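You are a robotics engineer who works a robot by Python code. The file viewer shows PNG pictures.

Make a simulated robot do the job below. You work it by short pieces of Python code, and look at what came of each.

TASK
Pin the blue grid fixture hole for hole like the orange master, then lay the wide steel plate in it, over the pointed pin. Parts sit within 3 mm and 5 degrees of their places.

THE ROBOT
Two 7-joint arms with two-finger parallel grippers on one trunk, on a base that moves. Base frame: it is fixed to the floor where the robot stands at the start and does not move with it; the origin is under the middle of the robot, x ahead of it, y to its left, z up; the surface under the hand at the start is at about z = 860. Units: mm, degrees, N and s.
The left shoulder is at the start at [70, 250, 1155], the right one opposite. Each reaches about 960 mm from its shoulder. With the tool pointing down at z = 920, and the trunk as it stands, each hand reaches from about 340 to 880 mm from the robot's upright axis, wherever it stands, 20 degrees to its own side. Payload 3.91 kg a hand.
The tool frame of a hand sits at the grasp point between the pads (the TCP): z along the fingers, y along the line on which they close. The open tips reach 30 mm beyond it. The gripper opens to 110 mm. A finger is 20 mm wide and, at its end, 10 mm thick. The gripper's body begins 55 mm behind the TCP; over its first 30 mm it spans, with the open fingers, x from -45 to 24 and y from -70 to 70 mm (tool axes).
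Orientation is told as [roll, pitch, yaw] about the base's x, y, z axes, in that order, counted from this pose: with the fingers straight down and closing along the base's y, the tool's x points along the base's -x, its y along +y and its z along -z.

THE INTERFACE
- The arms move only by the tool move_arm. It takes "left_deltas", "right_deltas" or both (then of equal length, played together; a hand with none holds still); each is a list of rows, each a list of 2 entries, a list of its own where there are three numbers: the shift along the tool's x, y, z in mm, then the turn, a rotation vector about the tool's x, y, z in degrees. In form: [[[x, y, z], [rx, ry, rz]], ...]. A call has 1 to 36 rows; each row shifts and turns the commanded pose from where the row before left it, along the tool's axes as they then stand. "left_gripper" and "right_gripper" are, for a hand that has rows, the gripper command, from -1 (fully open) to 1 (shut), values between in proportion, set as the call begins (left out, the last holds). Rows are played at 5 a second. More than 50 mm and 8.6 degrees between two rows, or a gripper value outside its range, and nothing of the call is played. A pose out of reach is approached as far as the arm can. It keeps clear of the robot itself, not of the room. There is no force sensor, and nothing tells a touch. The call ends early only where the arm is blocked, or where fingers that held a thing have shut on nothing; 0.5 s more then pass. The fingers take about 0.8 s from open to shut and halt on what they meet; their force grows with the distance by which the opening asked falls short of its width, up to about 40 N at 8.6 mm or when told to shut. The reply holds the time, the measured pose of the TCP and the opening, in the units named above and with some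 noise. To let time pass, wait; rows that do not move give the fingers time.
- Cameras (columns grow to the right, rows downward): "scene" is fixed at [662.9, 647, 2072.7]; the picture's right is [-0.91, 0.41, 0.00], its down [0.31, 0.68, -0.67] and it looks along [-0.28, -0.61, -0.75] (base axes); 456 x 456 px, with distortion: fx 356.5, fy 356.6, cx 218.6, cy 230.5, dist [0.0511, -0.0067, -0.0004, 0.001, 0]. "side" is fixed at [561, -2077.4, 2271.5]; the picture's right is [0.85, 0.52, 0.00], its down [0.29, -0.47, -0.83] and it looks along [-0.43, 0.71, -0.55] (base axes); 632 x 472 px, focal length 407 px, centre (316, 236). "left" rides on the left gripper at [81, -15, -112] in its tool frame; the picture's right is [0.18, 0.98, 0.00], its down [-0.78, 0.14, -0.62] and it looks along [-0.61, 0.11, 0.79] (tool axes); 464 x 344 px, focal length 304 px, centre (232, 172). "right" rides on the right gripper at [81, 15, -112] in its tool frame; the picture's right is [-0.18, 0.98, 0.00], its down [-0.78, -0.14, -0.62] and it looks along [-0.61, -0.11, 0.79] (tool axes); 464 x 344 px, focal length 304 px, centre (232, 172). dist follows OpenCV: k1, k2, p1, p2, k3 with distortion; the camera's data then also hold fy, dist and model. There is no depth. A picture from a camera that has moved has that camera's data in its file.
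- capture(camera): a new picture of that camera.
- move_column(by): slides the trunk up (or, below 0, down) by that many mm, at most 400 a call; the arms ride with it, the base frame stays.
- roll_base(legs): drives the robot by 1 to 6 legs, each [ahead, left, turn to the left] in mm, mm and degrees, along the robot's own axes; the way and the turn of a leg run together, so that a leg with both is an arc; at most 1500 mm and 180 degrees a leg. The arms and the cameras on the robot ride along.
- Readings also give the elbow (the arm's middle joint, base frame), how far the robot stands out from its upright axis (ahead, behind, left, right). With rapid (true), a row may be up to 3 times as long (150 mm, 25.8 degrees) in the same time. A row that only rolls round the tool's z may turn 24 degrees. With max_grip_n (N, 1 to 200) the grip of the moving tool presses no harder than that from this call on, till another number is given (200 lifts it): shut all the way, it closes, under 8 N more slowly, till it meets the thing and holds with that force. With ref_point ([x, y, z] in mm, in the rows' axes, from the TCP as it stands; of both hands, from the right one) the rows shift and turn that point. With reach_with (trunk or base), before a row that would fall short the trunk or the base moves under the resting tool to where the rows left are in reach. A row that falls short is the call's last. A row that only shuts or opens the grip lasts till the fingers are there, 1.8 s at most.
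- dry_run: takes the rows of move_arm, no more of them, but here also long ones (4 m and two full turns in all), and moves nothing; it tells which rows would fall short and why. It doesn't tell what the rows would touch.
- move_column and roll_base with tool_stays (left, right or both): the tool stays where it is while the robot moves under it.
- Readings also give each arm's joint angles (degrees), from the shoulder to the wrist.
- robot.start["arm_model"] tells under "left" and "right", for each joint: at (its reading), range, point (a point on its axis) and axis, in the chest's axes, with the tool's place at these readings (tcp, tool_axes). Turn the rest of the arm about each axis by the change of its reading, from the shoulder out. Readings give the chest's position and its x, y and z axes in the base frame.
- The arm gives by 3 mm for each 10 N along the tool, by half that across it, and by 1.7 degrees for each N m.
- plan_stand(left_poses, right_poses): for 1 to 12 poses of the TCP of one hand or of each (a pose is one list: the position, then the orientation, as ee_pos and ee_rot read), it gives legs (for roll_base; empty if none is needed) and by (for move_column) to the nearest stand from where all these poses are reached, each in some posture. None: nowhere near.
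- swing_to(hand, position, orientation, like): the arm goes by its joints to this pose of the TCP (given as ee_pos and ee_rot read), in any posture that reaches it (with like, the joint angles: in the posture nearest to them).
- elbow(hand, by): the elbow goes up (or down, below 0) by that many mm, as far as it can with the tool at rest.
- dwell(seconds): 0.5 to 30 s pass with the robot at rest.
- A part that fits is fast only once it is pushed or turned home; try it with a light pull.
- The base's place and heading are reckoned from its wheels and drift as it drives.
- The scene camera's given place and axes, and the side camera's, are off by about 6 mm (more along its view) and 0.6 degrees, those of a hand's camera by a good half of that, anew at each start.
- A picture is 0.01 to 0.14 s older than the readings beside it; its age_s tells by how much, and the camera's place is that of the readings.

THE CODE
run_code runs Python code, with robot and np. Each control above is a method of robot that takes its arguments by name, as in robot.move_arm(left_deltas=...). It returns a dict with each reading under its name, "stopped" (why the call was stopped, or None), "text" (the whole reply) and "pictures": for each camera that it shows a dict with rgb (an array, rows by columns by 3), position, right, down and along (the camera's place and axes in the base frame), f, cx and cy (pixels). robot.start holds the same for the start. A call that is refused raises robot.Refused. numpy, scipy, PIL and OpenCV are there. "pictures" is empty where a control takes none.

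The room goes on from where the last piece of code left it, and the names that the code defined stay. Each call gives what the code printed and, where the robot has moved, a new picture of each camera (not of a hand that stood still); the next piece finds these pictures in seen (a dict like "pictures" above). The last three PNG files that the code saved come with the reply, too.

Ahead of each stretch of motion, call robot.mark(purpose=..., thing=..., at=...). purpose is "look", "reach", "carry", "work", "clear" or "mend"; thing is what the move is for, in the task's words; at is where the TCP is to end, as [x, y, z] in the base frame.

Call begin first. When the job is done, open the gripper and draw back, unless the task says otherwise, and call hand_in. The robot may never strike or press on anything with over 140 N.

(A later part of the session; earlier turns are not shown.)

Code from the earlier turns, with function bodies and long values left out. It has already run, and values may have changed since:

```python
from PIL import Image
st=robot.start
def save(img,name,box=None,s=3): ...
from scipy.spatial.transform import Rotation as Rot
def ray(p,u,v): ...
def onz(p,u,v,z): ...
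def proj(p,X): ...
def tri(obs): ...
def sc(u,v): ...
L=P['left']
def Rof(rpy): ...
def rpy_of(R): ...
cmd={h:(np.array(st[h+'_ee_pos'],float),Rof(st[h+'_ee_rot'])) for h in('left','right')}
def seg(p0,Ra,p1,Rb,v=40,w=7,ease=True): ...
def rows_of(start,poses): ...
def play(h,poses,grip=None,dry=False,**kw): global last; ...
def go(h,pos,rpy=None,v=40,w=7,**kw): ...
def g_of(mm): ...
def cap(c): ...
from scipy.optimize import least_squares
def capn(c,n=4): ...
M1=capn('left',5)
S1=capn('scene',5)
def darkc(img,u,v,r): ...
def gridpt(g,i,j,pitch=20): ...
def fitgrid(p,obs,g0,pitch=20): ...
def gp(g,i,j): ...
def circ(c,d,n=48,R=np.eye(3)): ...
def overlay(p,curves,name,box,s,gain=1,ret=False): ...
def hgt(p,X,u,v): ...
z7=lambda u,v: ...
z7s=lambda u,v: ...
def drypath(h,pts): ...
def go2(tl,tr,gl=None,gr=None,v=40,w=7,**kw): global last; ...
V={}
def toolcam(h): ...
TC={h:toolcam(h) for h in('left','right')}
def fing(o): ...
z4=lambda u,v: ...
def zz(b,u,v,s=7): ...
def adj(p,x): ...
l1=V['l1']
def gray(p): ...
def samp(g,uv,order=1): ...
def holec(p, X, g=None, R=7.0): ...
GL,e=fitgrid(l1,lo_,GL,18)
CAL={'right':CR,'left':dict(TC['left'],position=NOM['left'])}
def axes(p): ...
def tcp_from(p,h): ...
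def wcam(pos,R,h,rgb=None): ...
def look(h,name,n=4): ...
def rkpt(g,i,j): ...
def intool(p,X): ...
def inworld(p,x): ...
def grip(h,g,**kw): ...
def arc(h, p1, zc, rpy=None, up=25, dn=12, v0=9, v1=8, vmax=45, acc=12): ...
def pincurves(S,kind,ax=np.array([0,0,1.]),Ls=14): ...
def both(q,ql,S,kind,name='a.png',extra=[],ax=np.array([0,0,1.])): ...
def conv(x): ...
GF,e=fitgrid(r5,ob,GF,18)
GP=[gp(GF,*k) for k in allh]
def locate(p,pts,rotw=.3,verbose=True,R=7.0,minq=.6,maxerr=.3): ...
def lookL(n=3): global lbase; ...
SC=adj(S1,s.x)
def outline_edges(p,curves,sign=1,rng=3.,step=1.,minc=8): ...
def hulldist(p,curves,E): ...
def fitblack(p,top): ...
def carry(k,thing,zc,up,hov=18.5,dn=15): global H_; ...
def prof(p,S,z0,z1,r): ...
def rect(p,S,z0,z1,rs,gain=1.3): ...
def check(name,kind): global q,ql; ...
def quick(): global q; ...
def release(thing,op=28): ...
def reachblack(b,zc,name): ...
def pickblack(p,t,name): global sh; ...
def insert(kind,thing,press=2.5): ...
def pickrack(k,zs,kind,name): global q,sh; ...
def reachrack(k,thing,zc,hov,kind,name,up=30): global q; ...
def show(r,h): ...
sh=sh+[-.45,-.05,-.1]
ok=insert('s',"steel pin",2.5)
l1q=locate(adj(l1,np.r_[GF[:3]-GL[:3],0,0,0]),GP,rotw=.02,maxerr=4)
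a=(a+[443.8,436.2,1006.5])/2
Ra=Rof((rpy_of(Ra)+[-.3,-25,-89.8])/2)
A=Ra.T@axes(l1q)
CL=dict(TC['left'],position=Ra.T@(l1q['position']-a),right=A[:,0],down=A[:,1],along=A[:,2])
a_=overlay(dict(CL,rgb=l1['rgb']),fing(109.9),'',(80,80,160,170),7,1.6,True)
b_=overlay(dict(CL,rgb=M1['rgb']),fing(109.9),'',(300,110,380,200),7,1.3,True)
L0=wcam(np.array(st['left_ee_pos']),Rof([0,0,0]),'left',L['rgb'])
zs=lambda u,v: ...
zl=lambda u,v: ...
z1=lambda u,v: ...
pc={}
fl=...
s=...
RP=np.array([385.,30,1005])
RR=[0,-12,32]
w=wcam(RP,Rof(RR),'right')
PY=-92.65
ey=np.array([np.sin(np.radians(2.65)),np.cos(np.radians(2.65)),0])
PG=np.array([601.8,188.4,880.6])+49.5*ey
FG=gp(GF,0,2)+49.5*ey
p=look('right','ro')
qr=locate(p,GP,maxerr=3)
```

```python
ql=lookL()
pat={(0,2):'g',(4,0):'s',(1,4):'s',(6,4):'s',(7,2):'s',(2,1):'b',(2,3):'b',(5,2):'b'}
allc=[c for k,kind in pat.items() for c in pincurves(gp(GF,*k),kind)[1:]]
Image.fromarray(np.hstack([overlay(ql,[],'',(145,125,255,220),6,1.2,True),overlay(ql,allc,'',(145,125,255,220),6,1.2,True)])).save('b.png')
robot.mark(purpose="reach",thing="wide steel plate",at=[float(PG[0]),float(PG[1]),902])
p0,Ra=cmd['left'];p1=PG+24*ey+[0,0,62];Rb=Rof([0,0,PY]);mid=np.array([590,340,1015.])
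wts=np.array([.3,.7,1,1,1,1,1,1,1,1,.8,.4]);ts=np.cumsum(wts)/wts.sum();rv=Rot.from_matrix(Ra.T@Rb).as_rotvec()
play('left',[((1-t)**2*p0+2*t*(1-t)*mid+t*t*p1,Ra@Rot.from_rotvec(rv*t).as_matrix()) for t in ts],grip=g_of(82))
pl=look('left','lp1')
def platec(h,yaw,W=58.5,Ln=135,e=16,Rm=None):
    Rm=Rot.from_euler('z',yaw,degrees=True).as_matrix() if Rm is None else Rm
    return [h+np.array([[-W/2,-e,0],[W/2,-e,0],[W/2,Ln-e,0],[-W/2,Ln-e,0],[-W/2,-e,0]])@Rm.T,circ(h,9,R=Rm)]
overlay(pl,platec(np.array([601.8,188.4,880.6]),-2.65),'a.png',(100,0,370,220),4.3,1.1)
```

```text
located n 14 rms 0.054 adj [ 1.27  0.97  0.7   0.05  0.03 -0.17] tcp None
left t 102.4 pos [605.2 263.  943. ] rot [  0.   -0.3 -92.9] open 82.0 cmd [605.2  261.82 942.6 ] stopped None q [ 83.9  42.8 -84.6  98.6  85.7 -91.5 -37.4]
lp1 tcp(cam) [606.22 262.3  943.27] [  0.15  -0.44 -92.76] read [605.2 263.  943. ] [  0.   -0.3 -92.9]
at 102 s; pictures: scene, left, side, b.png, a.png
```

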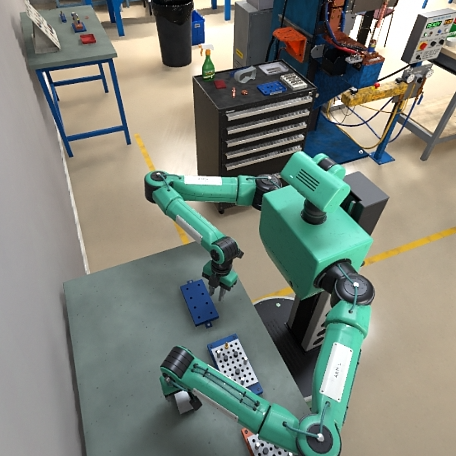

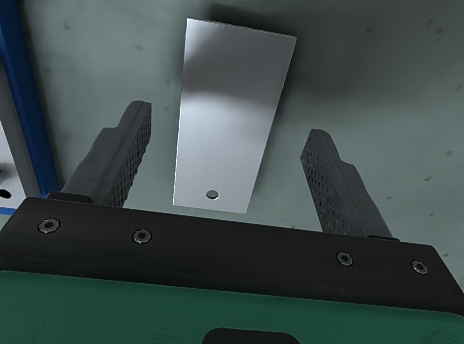

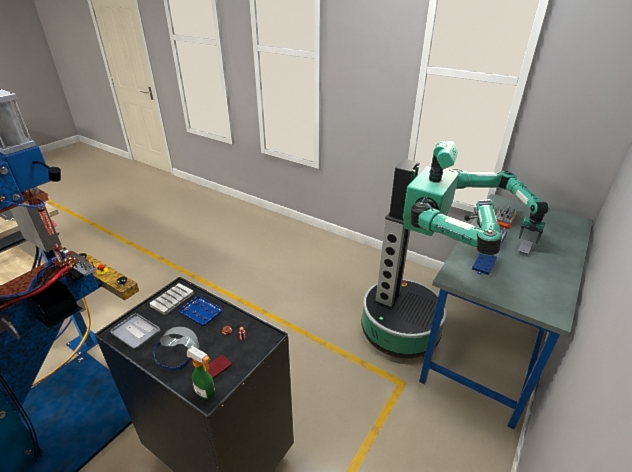

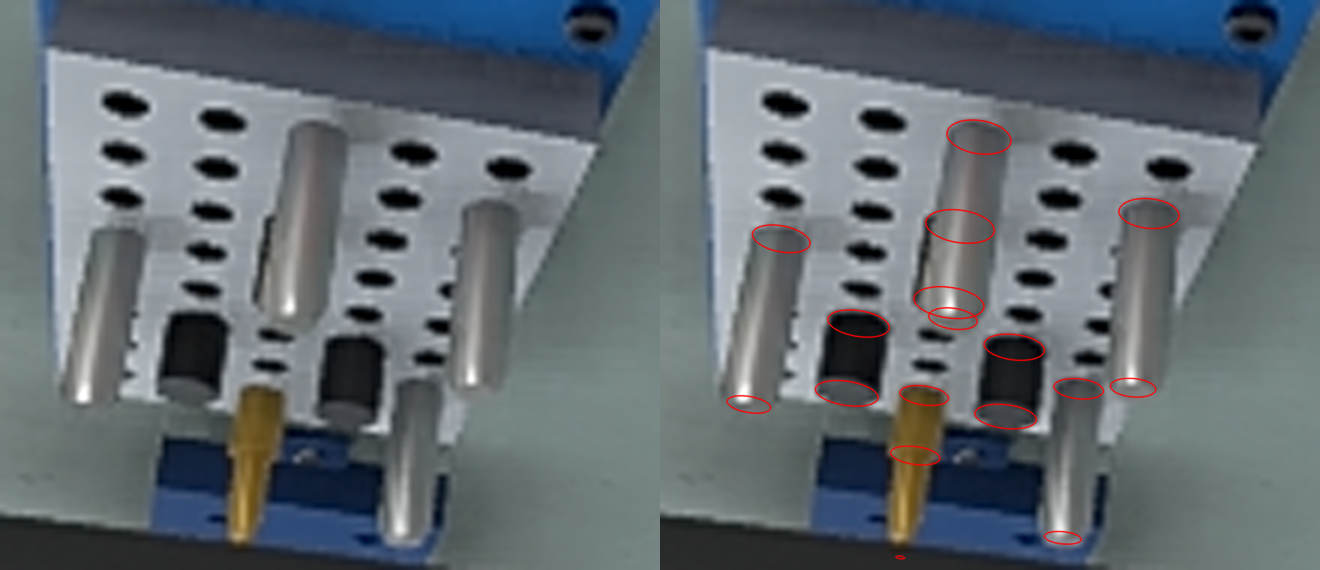

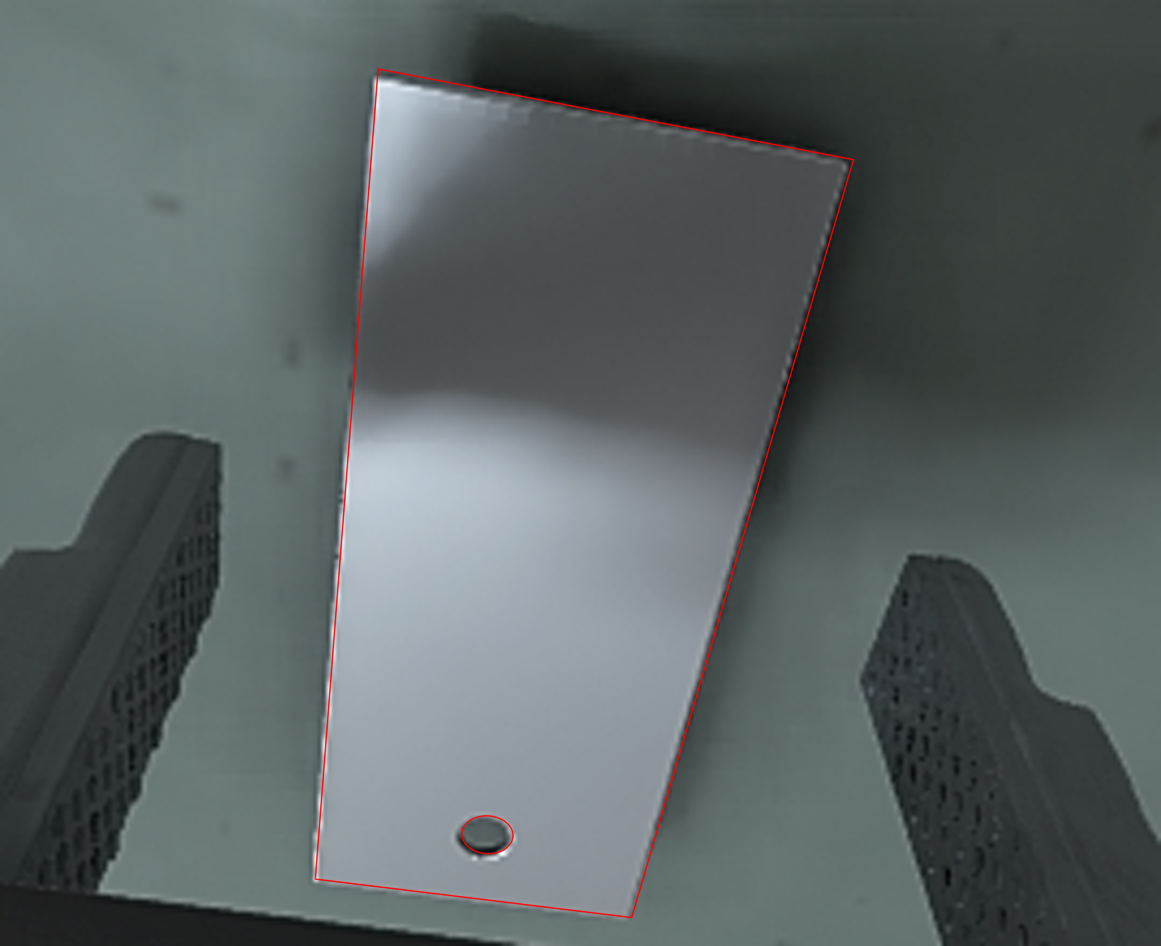

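```python
zp=lambda u,v:zz((100,0),u,v,4.3)
co=np.array([zp(315,881),zp(631,918),zp(847,165),zp(375,77),zp(484,838)])
def f(x):
    h=np.array([x[0],x[1],880.6]);return (proj(pl,np.vstack([platec(h,x[2],*x[3:6])[0][:4],h]))-co).ravel()
s=least_squares(f,[601.8,188.4,-2.65,58.5,135,16]);print(s.x,s.fun);PL=s.x
print('gold tip',hgt(qr,gp(GF,0,2),*zz((290,60),617,742,6.5)))
hP=np.array([PL[0],PL[1],880.6]);tg=hP+49*ey+[0,0,22.5]
d=tg-pl['tcp'];print(d)
cur=rpy_of(pl['R']);Rb=Rof(rpy_of(cmd['left'][1])+np.array([0,0,-90+PL[2]])-cur)
p0=cmd['left'][0];Ra=cmd['left'][1]
play('left',[(p0+d*[a,a,b],Rb) for a,b in((.25,.1),(.65,.3),(.95,.58),(1,.85),(1,1))])
pl2=look('left','lp2')
overlay(pl2,platec(hP,*PL[2:]),'a.png',(100,0,370,230),4.3,1.1)
```

```text
[601.65 187.47  -2.51  58.27 134.53  15.47] [-0.02 -0.11 -0.26  0.04  0.03  0.05 -0.1  -0.05  0.37  0.07]
gold tip (array([43.2]), array([-0.06,  0.03]))
[ -1.79 -26.24 -40.03]
left t 103.6 pos [602.6 235.5 902.7] rot [  0.3   0.1 -92.5] open 82.0 cmd [603.41 235.58 902.57] stopped None q [ 81.5  39.6 -87.3  98.   82.7 -88.1 -34. ]
lp2 tcp(cam) [604.74 235.93 903.52] [  0.16   0.09 -92.23] read [602.6 235.5 902.7] [  0.3   0.1 -92.5]
at 104 s; pictures: scene, left, side, a.png
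```

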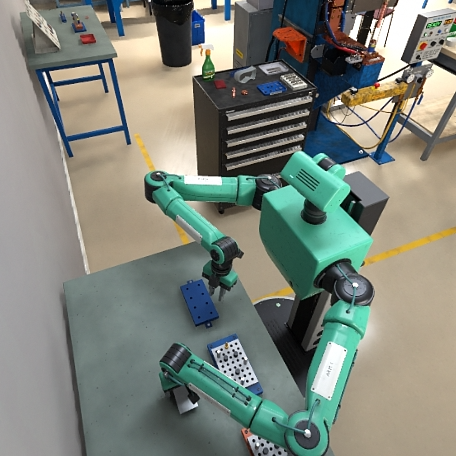

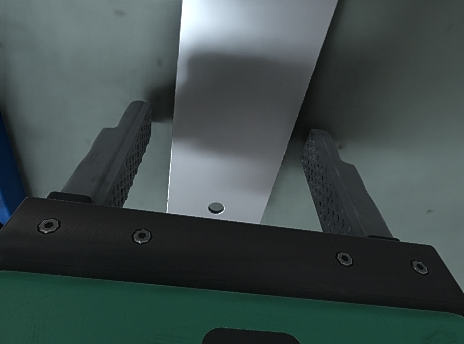

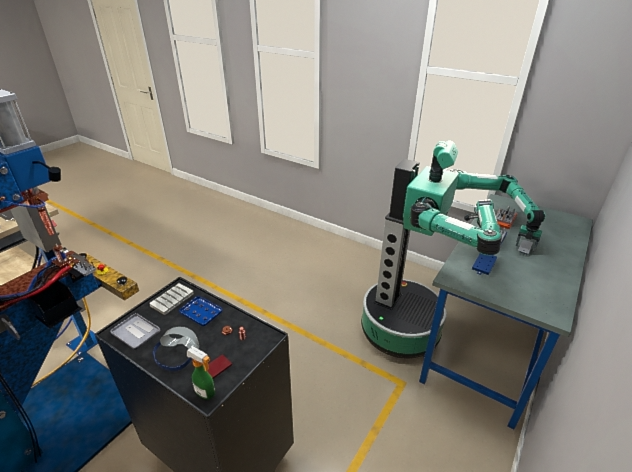

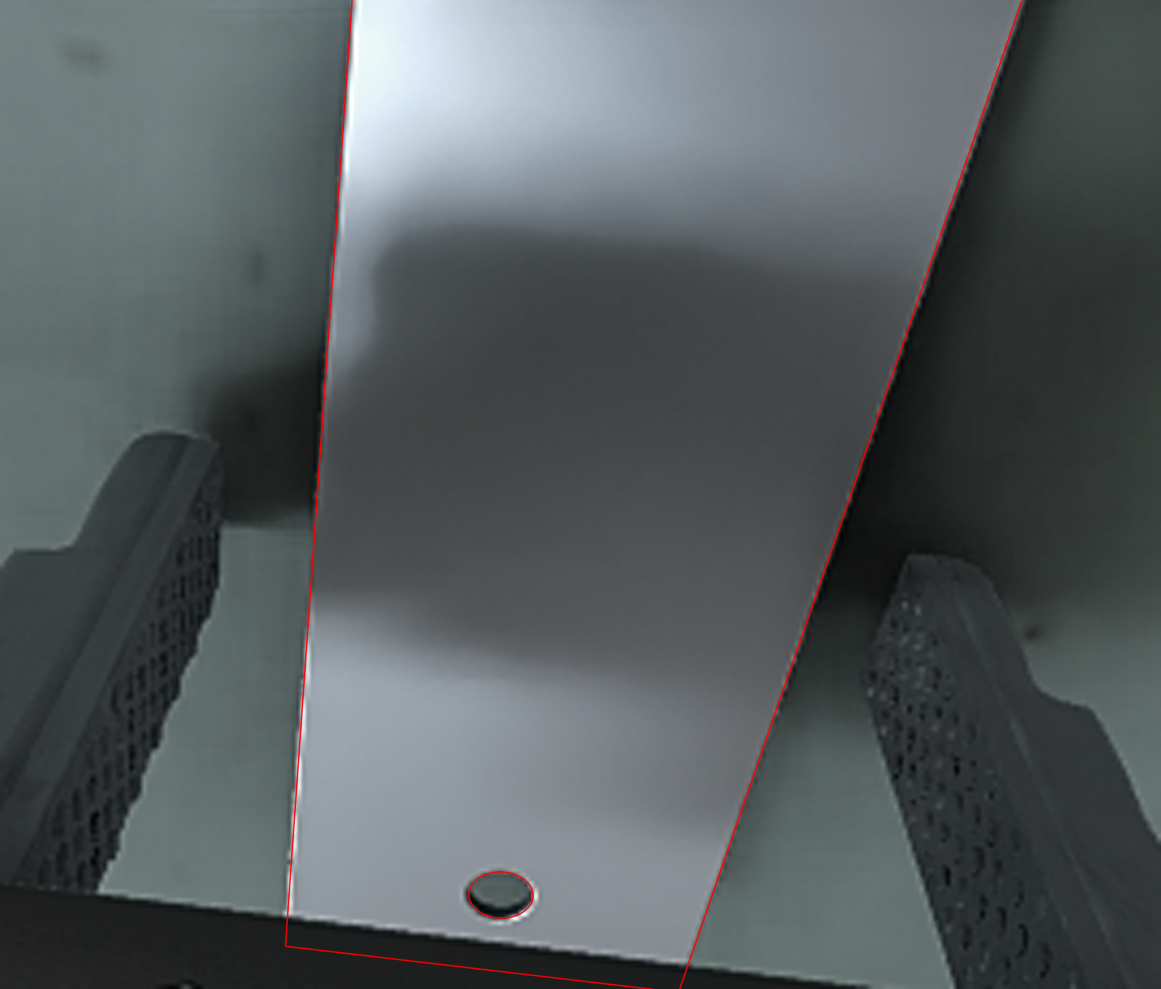

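```python
hT=intool(pl2,hP);print(hT)
r=grip('left',1,max_grip_n=32)
pl3=look('left','lp3')
RT=pl2['R'].T@Rot.from_euler('z',PL[2],degrees=True).as_matrix()
def plate_in(p):return platec(inworld(p,hT),0,*PL[3:],Rm=p['R']@RT)
overlay(pl3,plate_in(pl3),'a.png',(100,0,370,230),4.3,1.1)
```

```text
[-48.33  -0.11  22.43]
left t 104.8 pos [602.7 235.1 902.7] rot [  0.2   0.  -92.5] open 58.0 cmd [603.41 235.58 902.57] stopped None q [ 81.4  39.6 -87.2  97.9  82.8 -88.1 -34.1]
lp3 tcp(cam) [604.85 235.57 903.52] [  0.07   0.   -92.23] read [602.7 235.1 902.7] [  0.2   0.  -92.5]
at 105 s; pictures: scene, left, side, a.png
```

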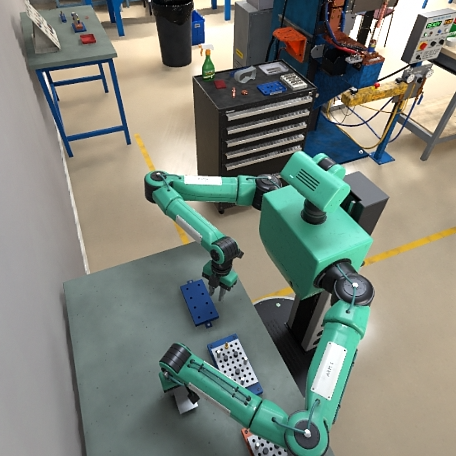

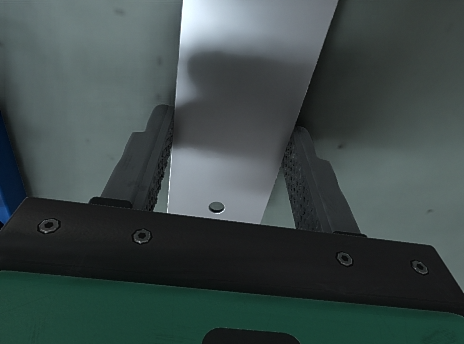

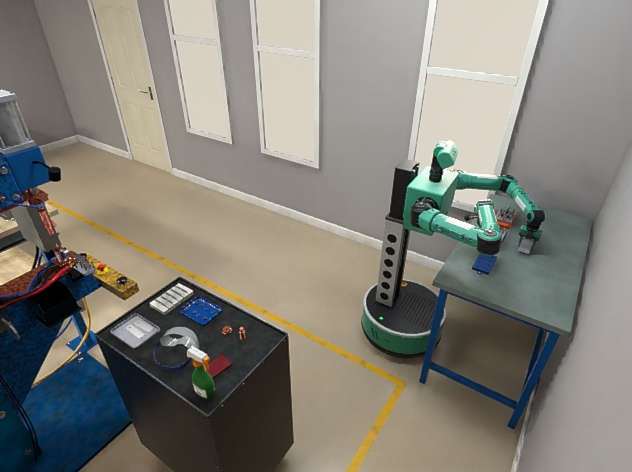

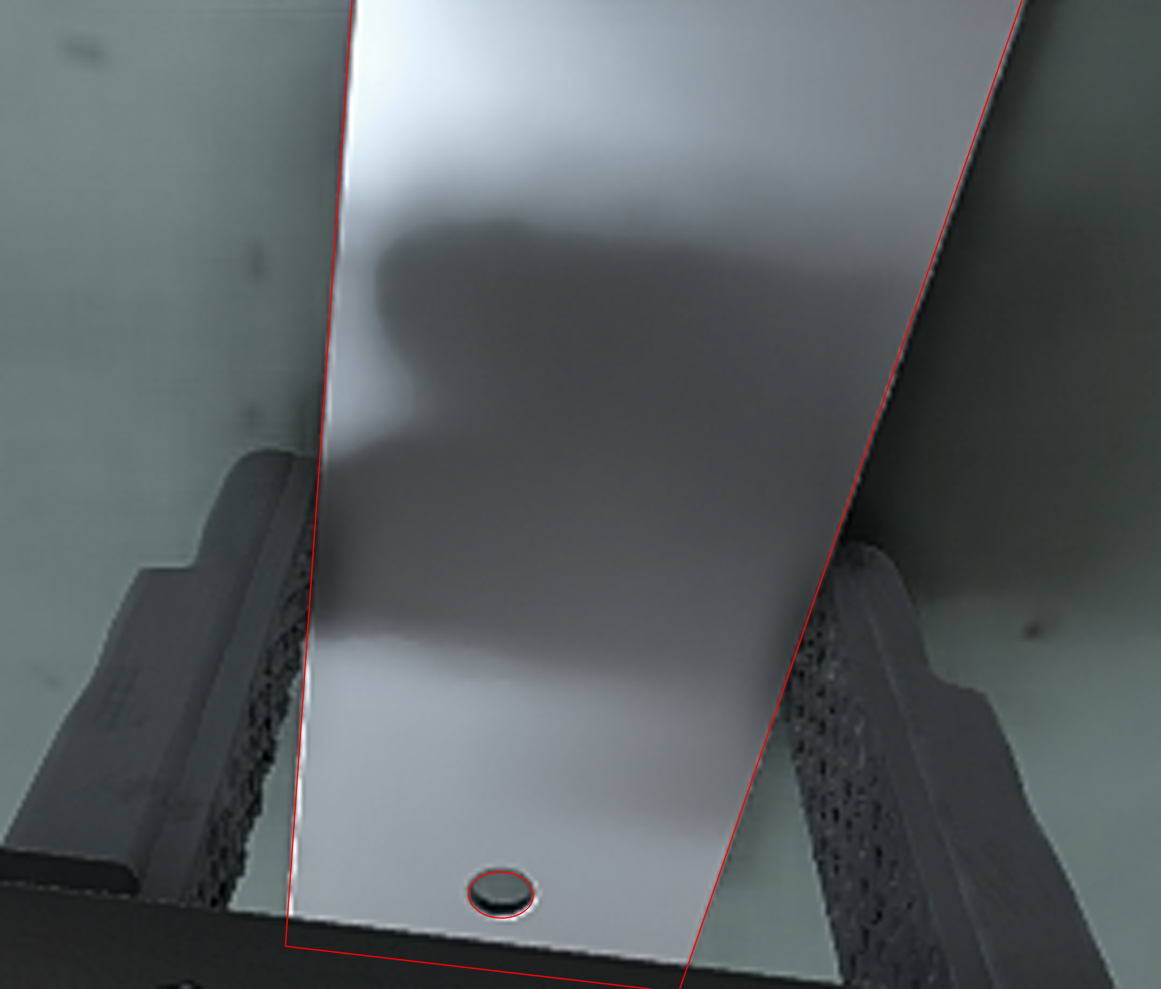

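```python
hT=hT+[.35,.1,0];HG=gp(GF,0,2)
offL=cmd['left'][0]-(pl2['tcp']+pl3['tcp'])/2
Rg=Rot.from_euler('z',GF[3],degrees=True).as_matrix()@RT.T
tg=HG+[0,0,50]-Rg@hT;print(tg,rpy_of(Rg))
robot.mark(purpose="carry",thing="wide steel plate",at=[float(tg[0]),float(tg[1]),936])
play('left',arc('left',tg+offL,986,rpy=rpy_of(cmd['left'][1])+[0,0,GF[3]-PL[2]],up=48,dn=6,v0=7,v1=5,vmax=32,acc=8))
def chkp(name):
    global ql,qr
    ql=locate(look('left',name),GP,maxerr=1,rotw=1);qr=locate(dict(qr,rgb=capn('right')['rgb']),GP,maxerr=3,rotw=1)
    Rp=ql['R']@RT;print('hole-pin',inworld(ql,hT)-HG,'plate rpy',Rot.from_matrix(Rp).as_euler('xyz',degrees=True),'cmd-tcp',cmd['left'][0]-ql['tcp'])
    ex=[circ(HG+[0,0,43],2)]+[circ(gp(GF,*k)+[0,0,38],8.4) for k in pat if pat[k]=='s']
    overlay(ql,plate_in(ql)+ex,'a.png',(100,0,400,230),4,1.3)
    Image.fromarray(np.vstack([overlay(qr,c,'',(320,95,464,200),6,1.3,True) for c in([],plate_in(ql)+ex)])).save('b.png')
chkp('lp4')
```

```text
[423.79 233.01 966.67] [  0.23   0.09 -92.48]
left t 107.5 pos [423.5 233.5 966.1] rot [  0.    0.1 -92.3] open 58.0 cmd [423.48 233.06 966.12] stopped None q [ 84.8  50.3 -84.1 131.2  88.6 -93.6 -11.7]
lp4 tcp(cam) [424.52 234.7  965.45] [  0.01  -0.03 -92.31] read [423.5 233.5 966.1] [  0.    0.1 -92.3]
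located n 0 rms 9.000 adj [0. 0. 0. 0. 0. 0.] tcp [424.01 234.1  965.77]
located n 7 rms 0.074 adj [ 0.3   0.94 -1.13 -0.01  0.02 -0.01] tcp [ 383.92   30.28 1003.09]
hole-pin [ 0.27  1.07 49.16] plate rpy [-0.06  0.23 -2.45] cmd-tcp [-0.53 -1.04  0.35]
at 108 s; pictures: scene, left, side, a.png, b.png
```

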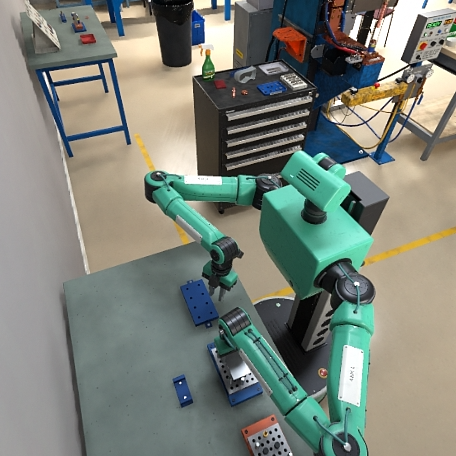

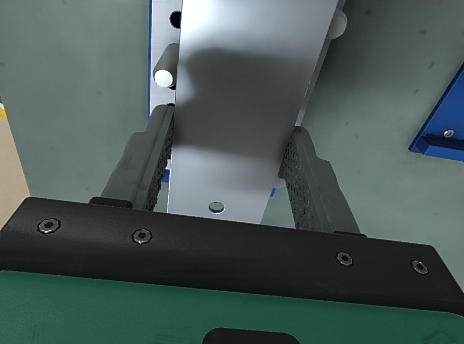

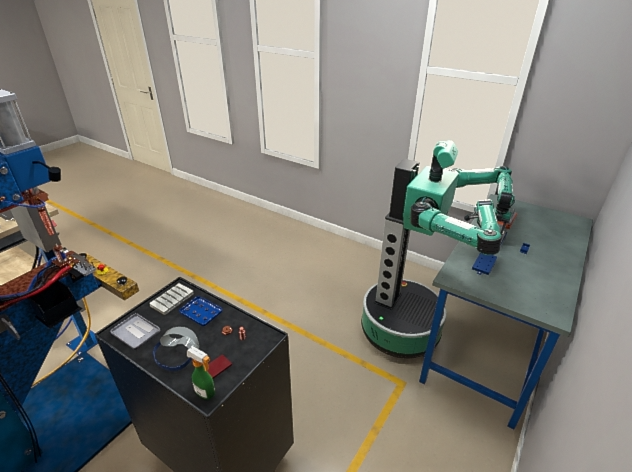

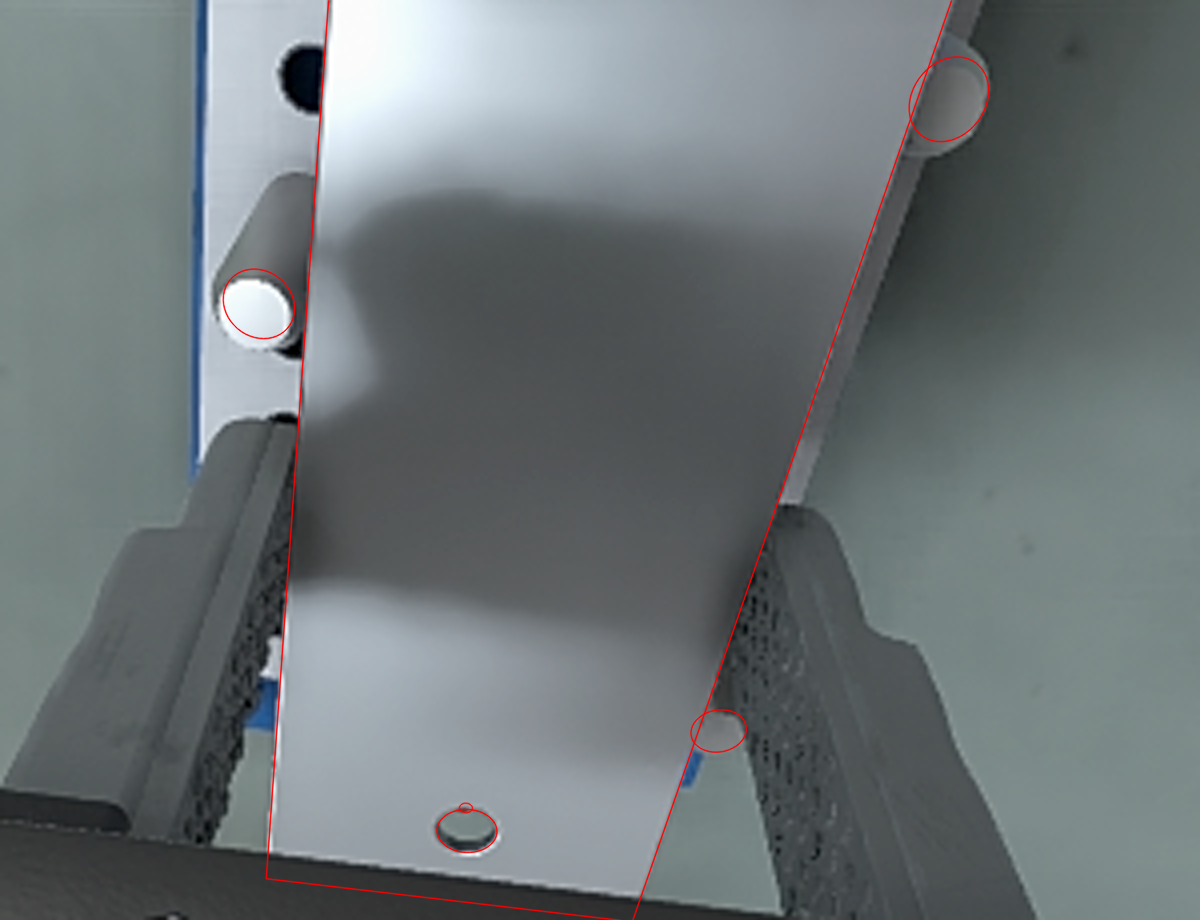

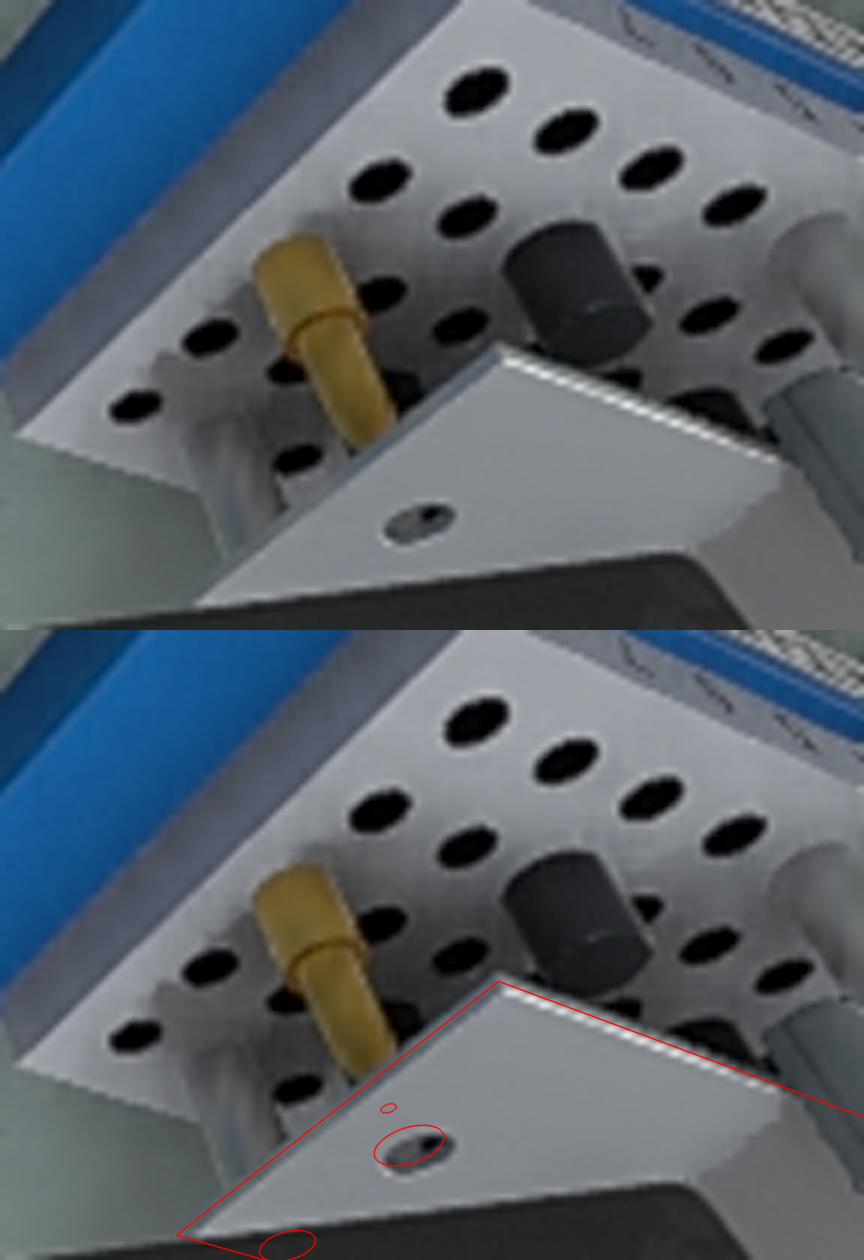

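```python
def platefit(lobs,robs):
    def mk(x):
        R=Rot.from_rotvec(np.radians(x[3:])).as_matrix()@ql['R'];return wcam(ql['tcp']+x[:3],R,'left',ql['rgb'])
    def f(x):
        p=mk(x);r=[proj(p,X)[0]-zz((100,0),*u,4) for X,u in lobs]
        pts={'h':inworld(p,hT),'c':plate_in(p)[0][0]}
        r+=[proj(qr,pts[k])[0]-zz((320,95),*u,6) for k,u in robs.items()]
        return np.concatenate(r+[x[:3]*.1,x[3:]*2.5])
    s=least_squares(f,np.zeros(6));p=mk(s.x);print(s.x,s.fun)
    Rp=p['R']@RT;print('hole-pin',inworld(p,hT)-HG,'end',inworld(p,hT)+Rp@[0,108,0]-gp(GF,6,2),'plate rpy',Rot.from_matrix(Rp).as_euler('xyz',degrees=True));return p
ZT=np.array([0,0,38.7])
pf=platefit([(gp(GF,4,0)+ZT,(256,311)),(gp(GF,6,4)+ZT,(949,103))],{'h':(419,522),'c':(506,359)})
overlay(pf,plate_in(pf)+[circ(gp(GF,*k)+ZT,8.4) for k in pat if pat[k]=='s']+[circ(gp(GF,i,0),8.6) for i in(2,3,5)],'a.png',(130,0,370,220),5,1.1)
```

```text
[-0.07  0.68  0.77 -0.2  -0.01 -0.12] [ 0.66 -0.43 -0.63  0.41 -0.63 -0.19  0.11 -0.35 -0.01  0.07  0.08 -0.49
 -0.02 -0.31]
hole-pin [ 0.11  1.67 50.09] end [ 0.    1.68 49.61] plate rpy [-0.26  0.21 -2.57]
at 108 s; pictures: a.png
```

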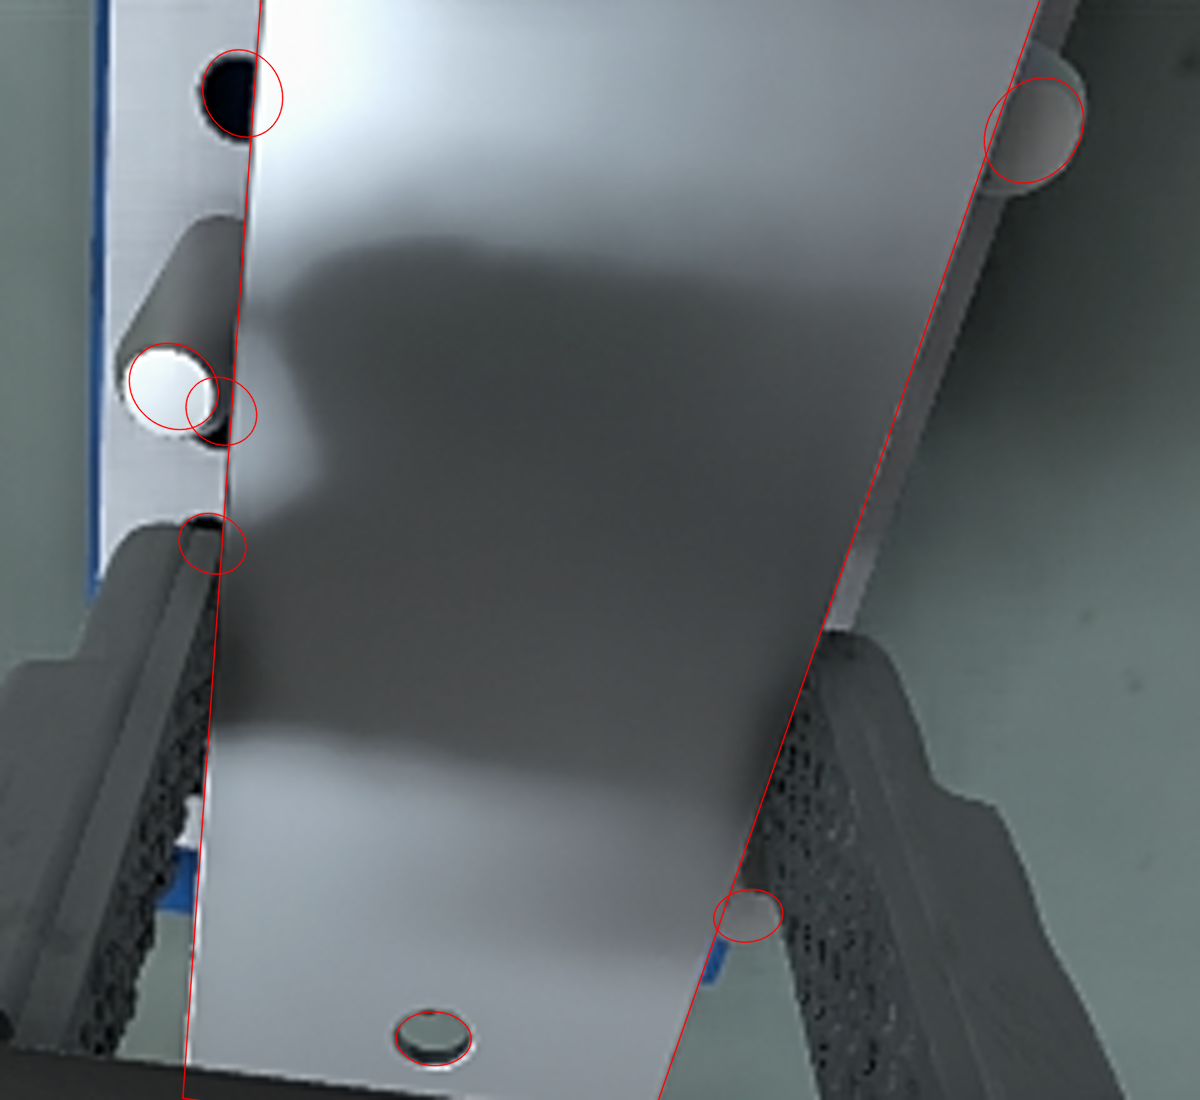

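```python
c,R=cmd['left']
play('left',[(c+[-.15,-1.2,-1.5],R),(c+[-.2,-1.8,-4.5],R),(c+[-.2,-1.8,-8.5],R)])
chkp('lp5')
```

```text
left t 108.4 pos [422.5 232.5 957.3] rot [  0.    0.1 -92.3] open 58.0 cmd [423.28 231.26 957.62] stopped None q [ 83.9  50.1 -84.7 131.2  87.3 -93.  -11.5]
lp5 tcp(cam) [424.08 231.95 957.58] [  0.08  -0.25 -92.35] read [422.5 232.5 957.3] [  0.    0.1 -92.3]
located n 0 rms 9.000 adj [0. 0. 0. 0. 0. 0.] tcp [423.29 232.23 957.44]
located n 6 rms 0.069 adj [-0.44 -0.98  1.29 -0.06  0.05  0.02] tcp [ 383.39   29.24 1004.26]
hole-pin [-0.45 -0.85 40.92] plate rpy [-0.17  0.19 -2.47] cmd-tcp [-0.01 -0.96  0.18]
at 108 s; pictures: scene, left, side, a.png, b.png
```

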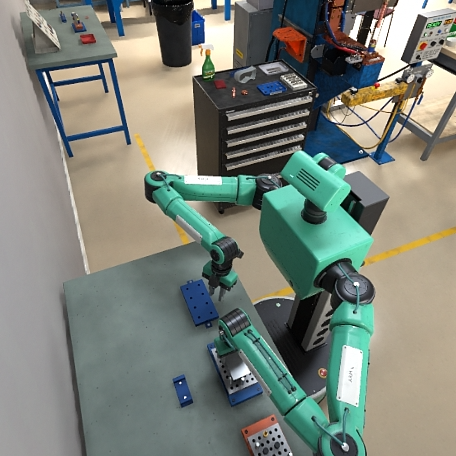

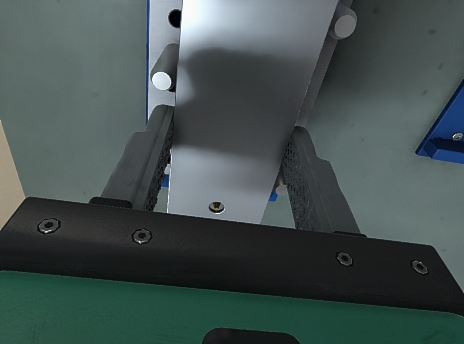

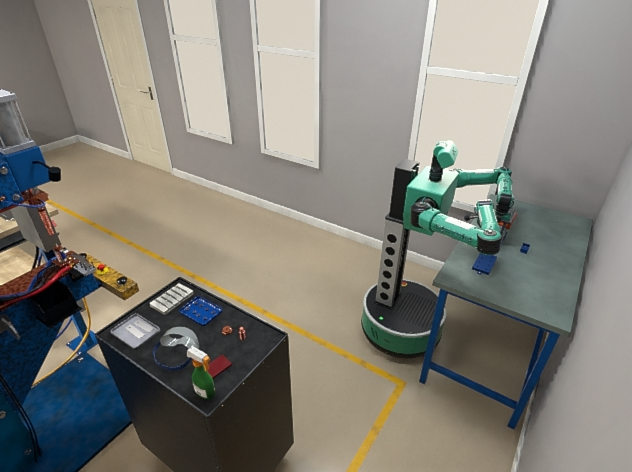

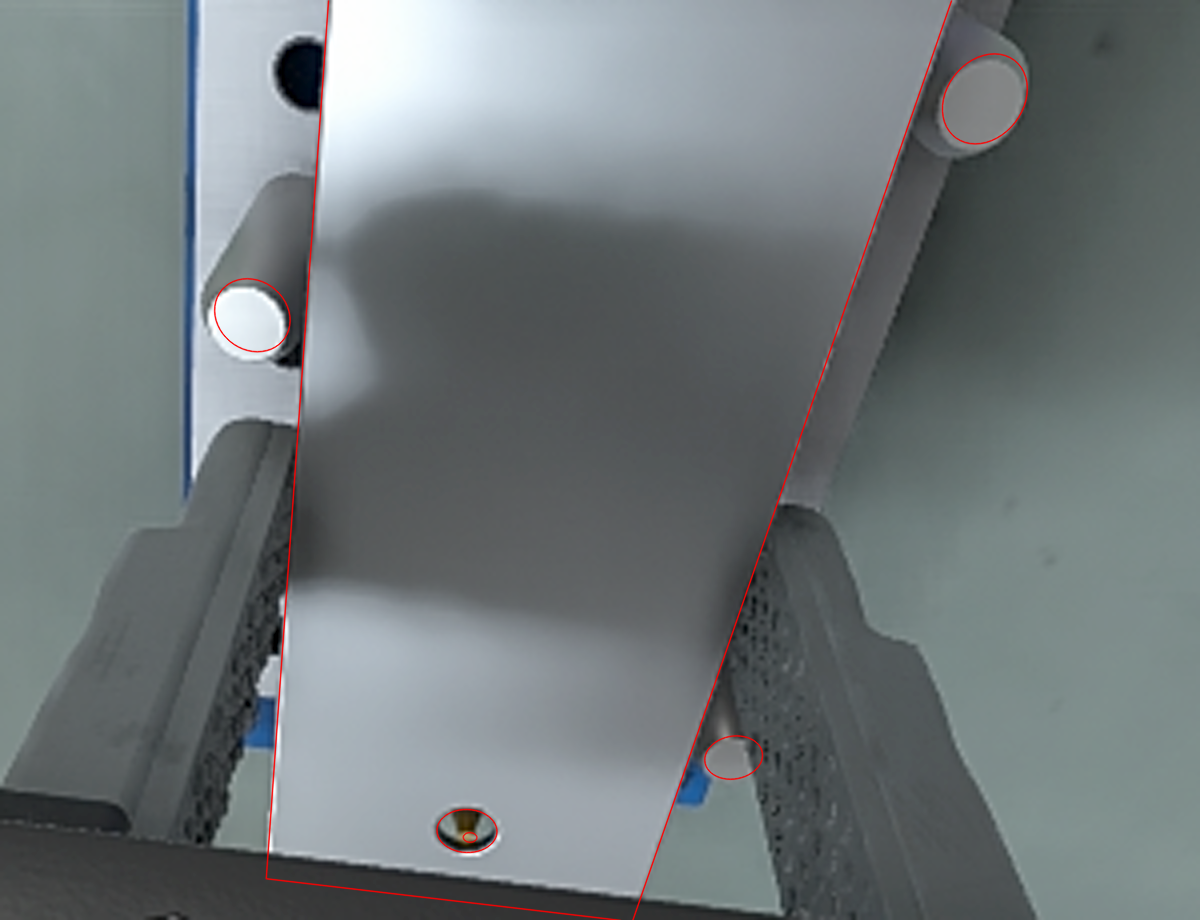

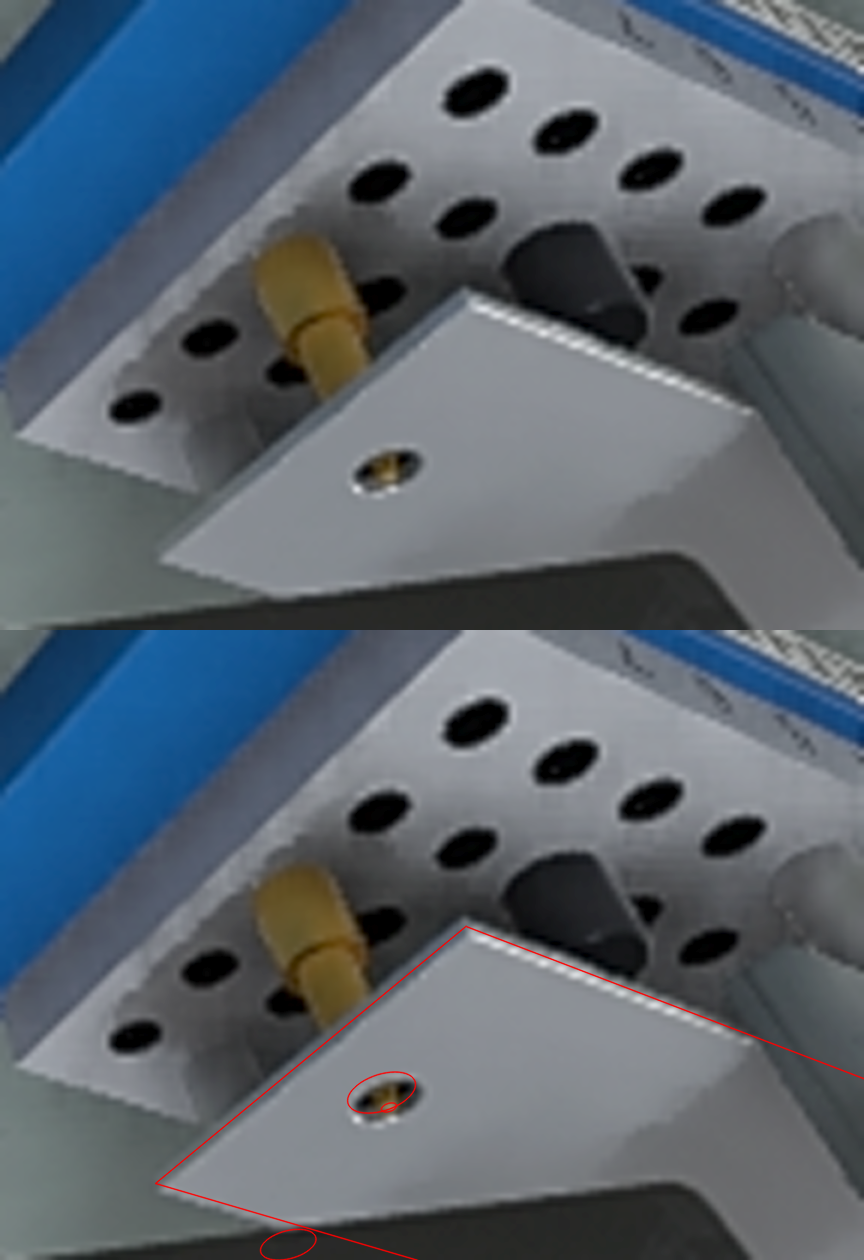

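```python
pf=platefit([(gp(GF,4,0)+ZT,(247,323)),(gp(GF,6,4)+ZT,(982,101)),(gp(GF,1,4)+ZT,(732,760))],{'h':(387,471),'c':(470,304)})
e=inworld(pf,hT)-HG;assert np.hypot(*e[:2])<.8
go('left',cmd['left'][0]+[-e[0]*.7,-e[1]*.7,-14],v=4)
chkp('lp6')
```

```text
[ 0.25  0.55  0.57 -0.18 -0.   -0.15] [ 0.44 -0.61 -0.52  0.57 -0.15 -0.18 -0.38 -0.57  0.11 -0.37  0.03  0.05
  0.06 -0.45 -0.01 -0.39]
hole-pin [-0.32 -0.37 41.64] end [-0.33 -0.37 40.98] plate rpy [-0.35  0.18 -2.63]
left t 109.7 pos [424.7 232.5 943.2] rot [  0.    0.1 -92.3] open 58.0 cmd [423.51 231.52 943.62] stopped None q [ 82.4  50.1 -85.7 130.8  85.2 -92.1 -11.9]
lp6 tcp(cam) [424.4  231.55 943.07] [ -0.02  -0.12 -92.21] read [424.7 232.5 943.2] [  0.    0.1 -92.3]
located n 0 rms 9.000 adj [0. 0. 0. 0. 0. 0.] tcp [424.55 232.03 943.13]
located n 4 rms 0.067 adj [-0.16 -0.19  0.54 -0.04  0.03 -0.02] tcp [ 383.2    28.96 1004.72]
hole-pin [ 0.85 -1.03 26.55] plate rpy [-0.1   0.24 -2.4 ] cmd-tcp [-1.04 -0.5   0.49]
at 110 s; pictures: scene, left, side, a.png, b.png
```

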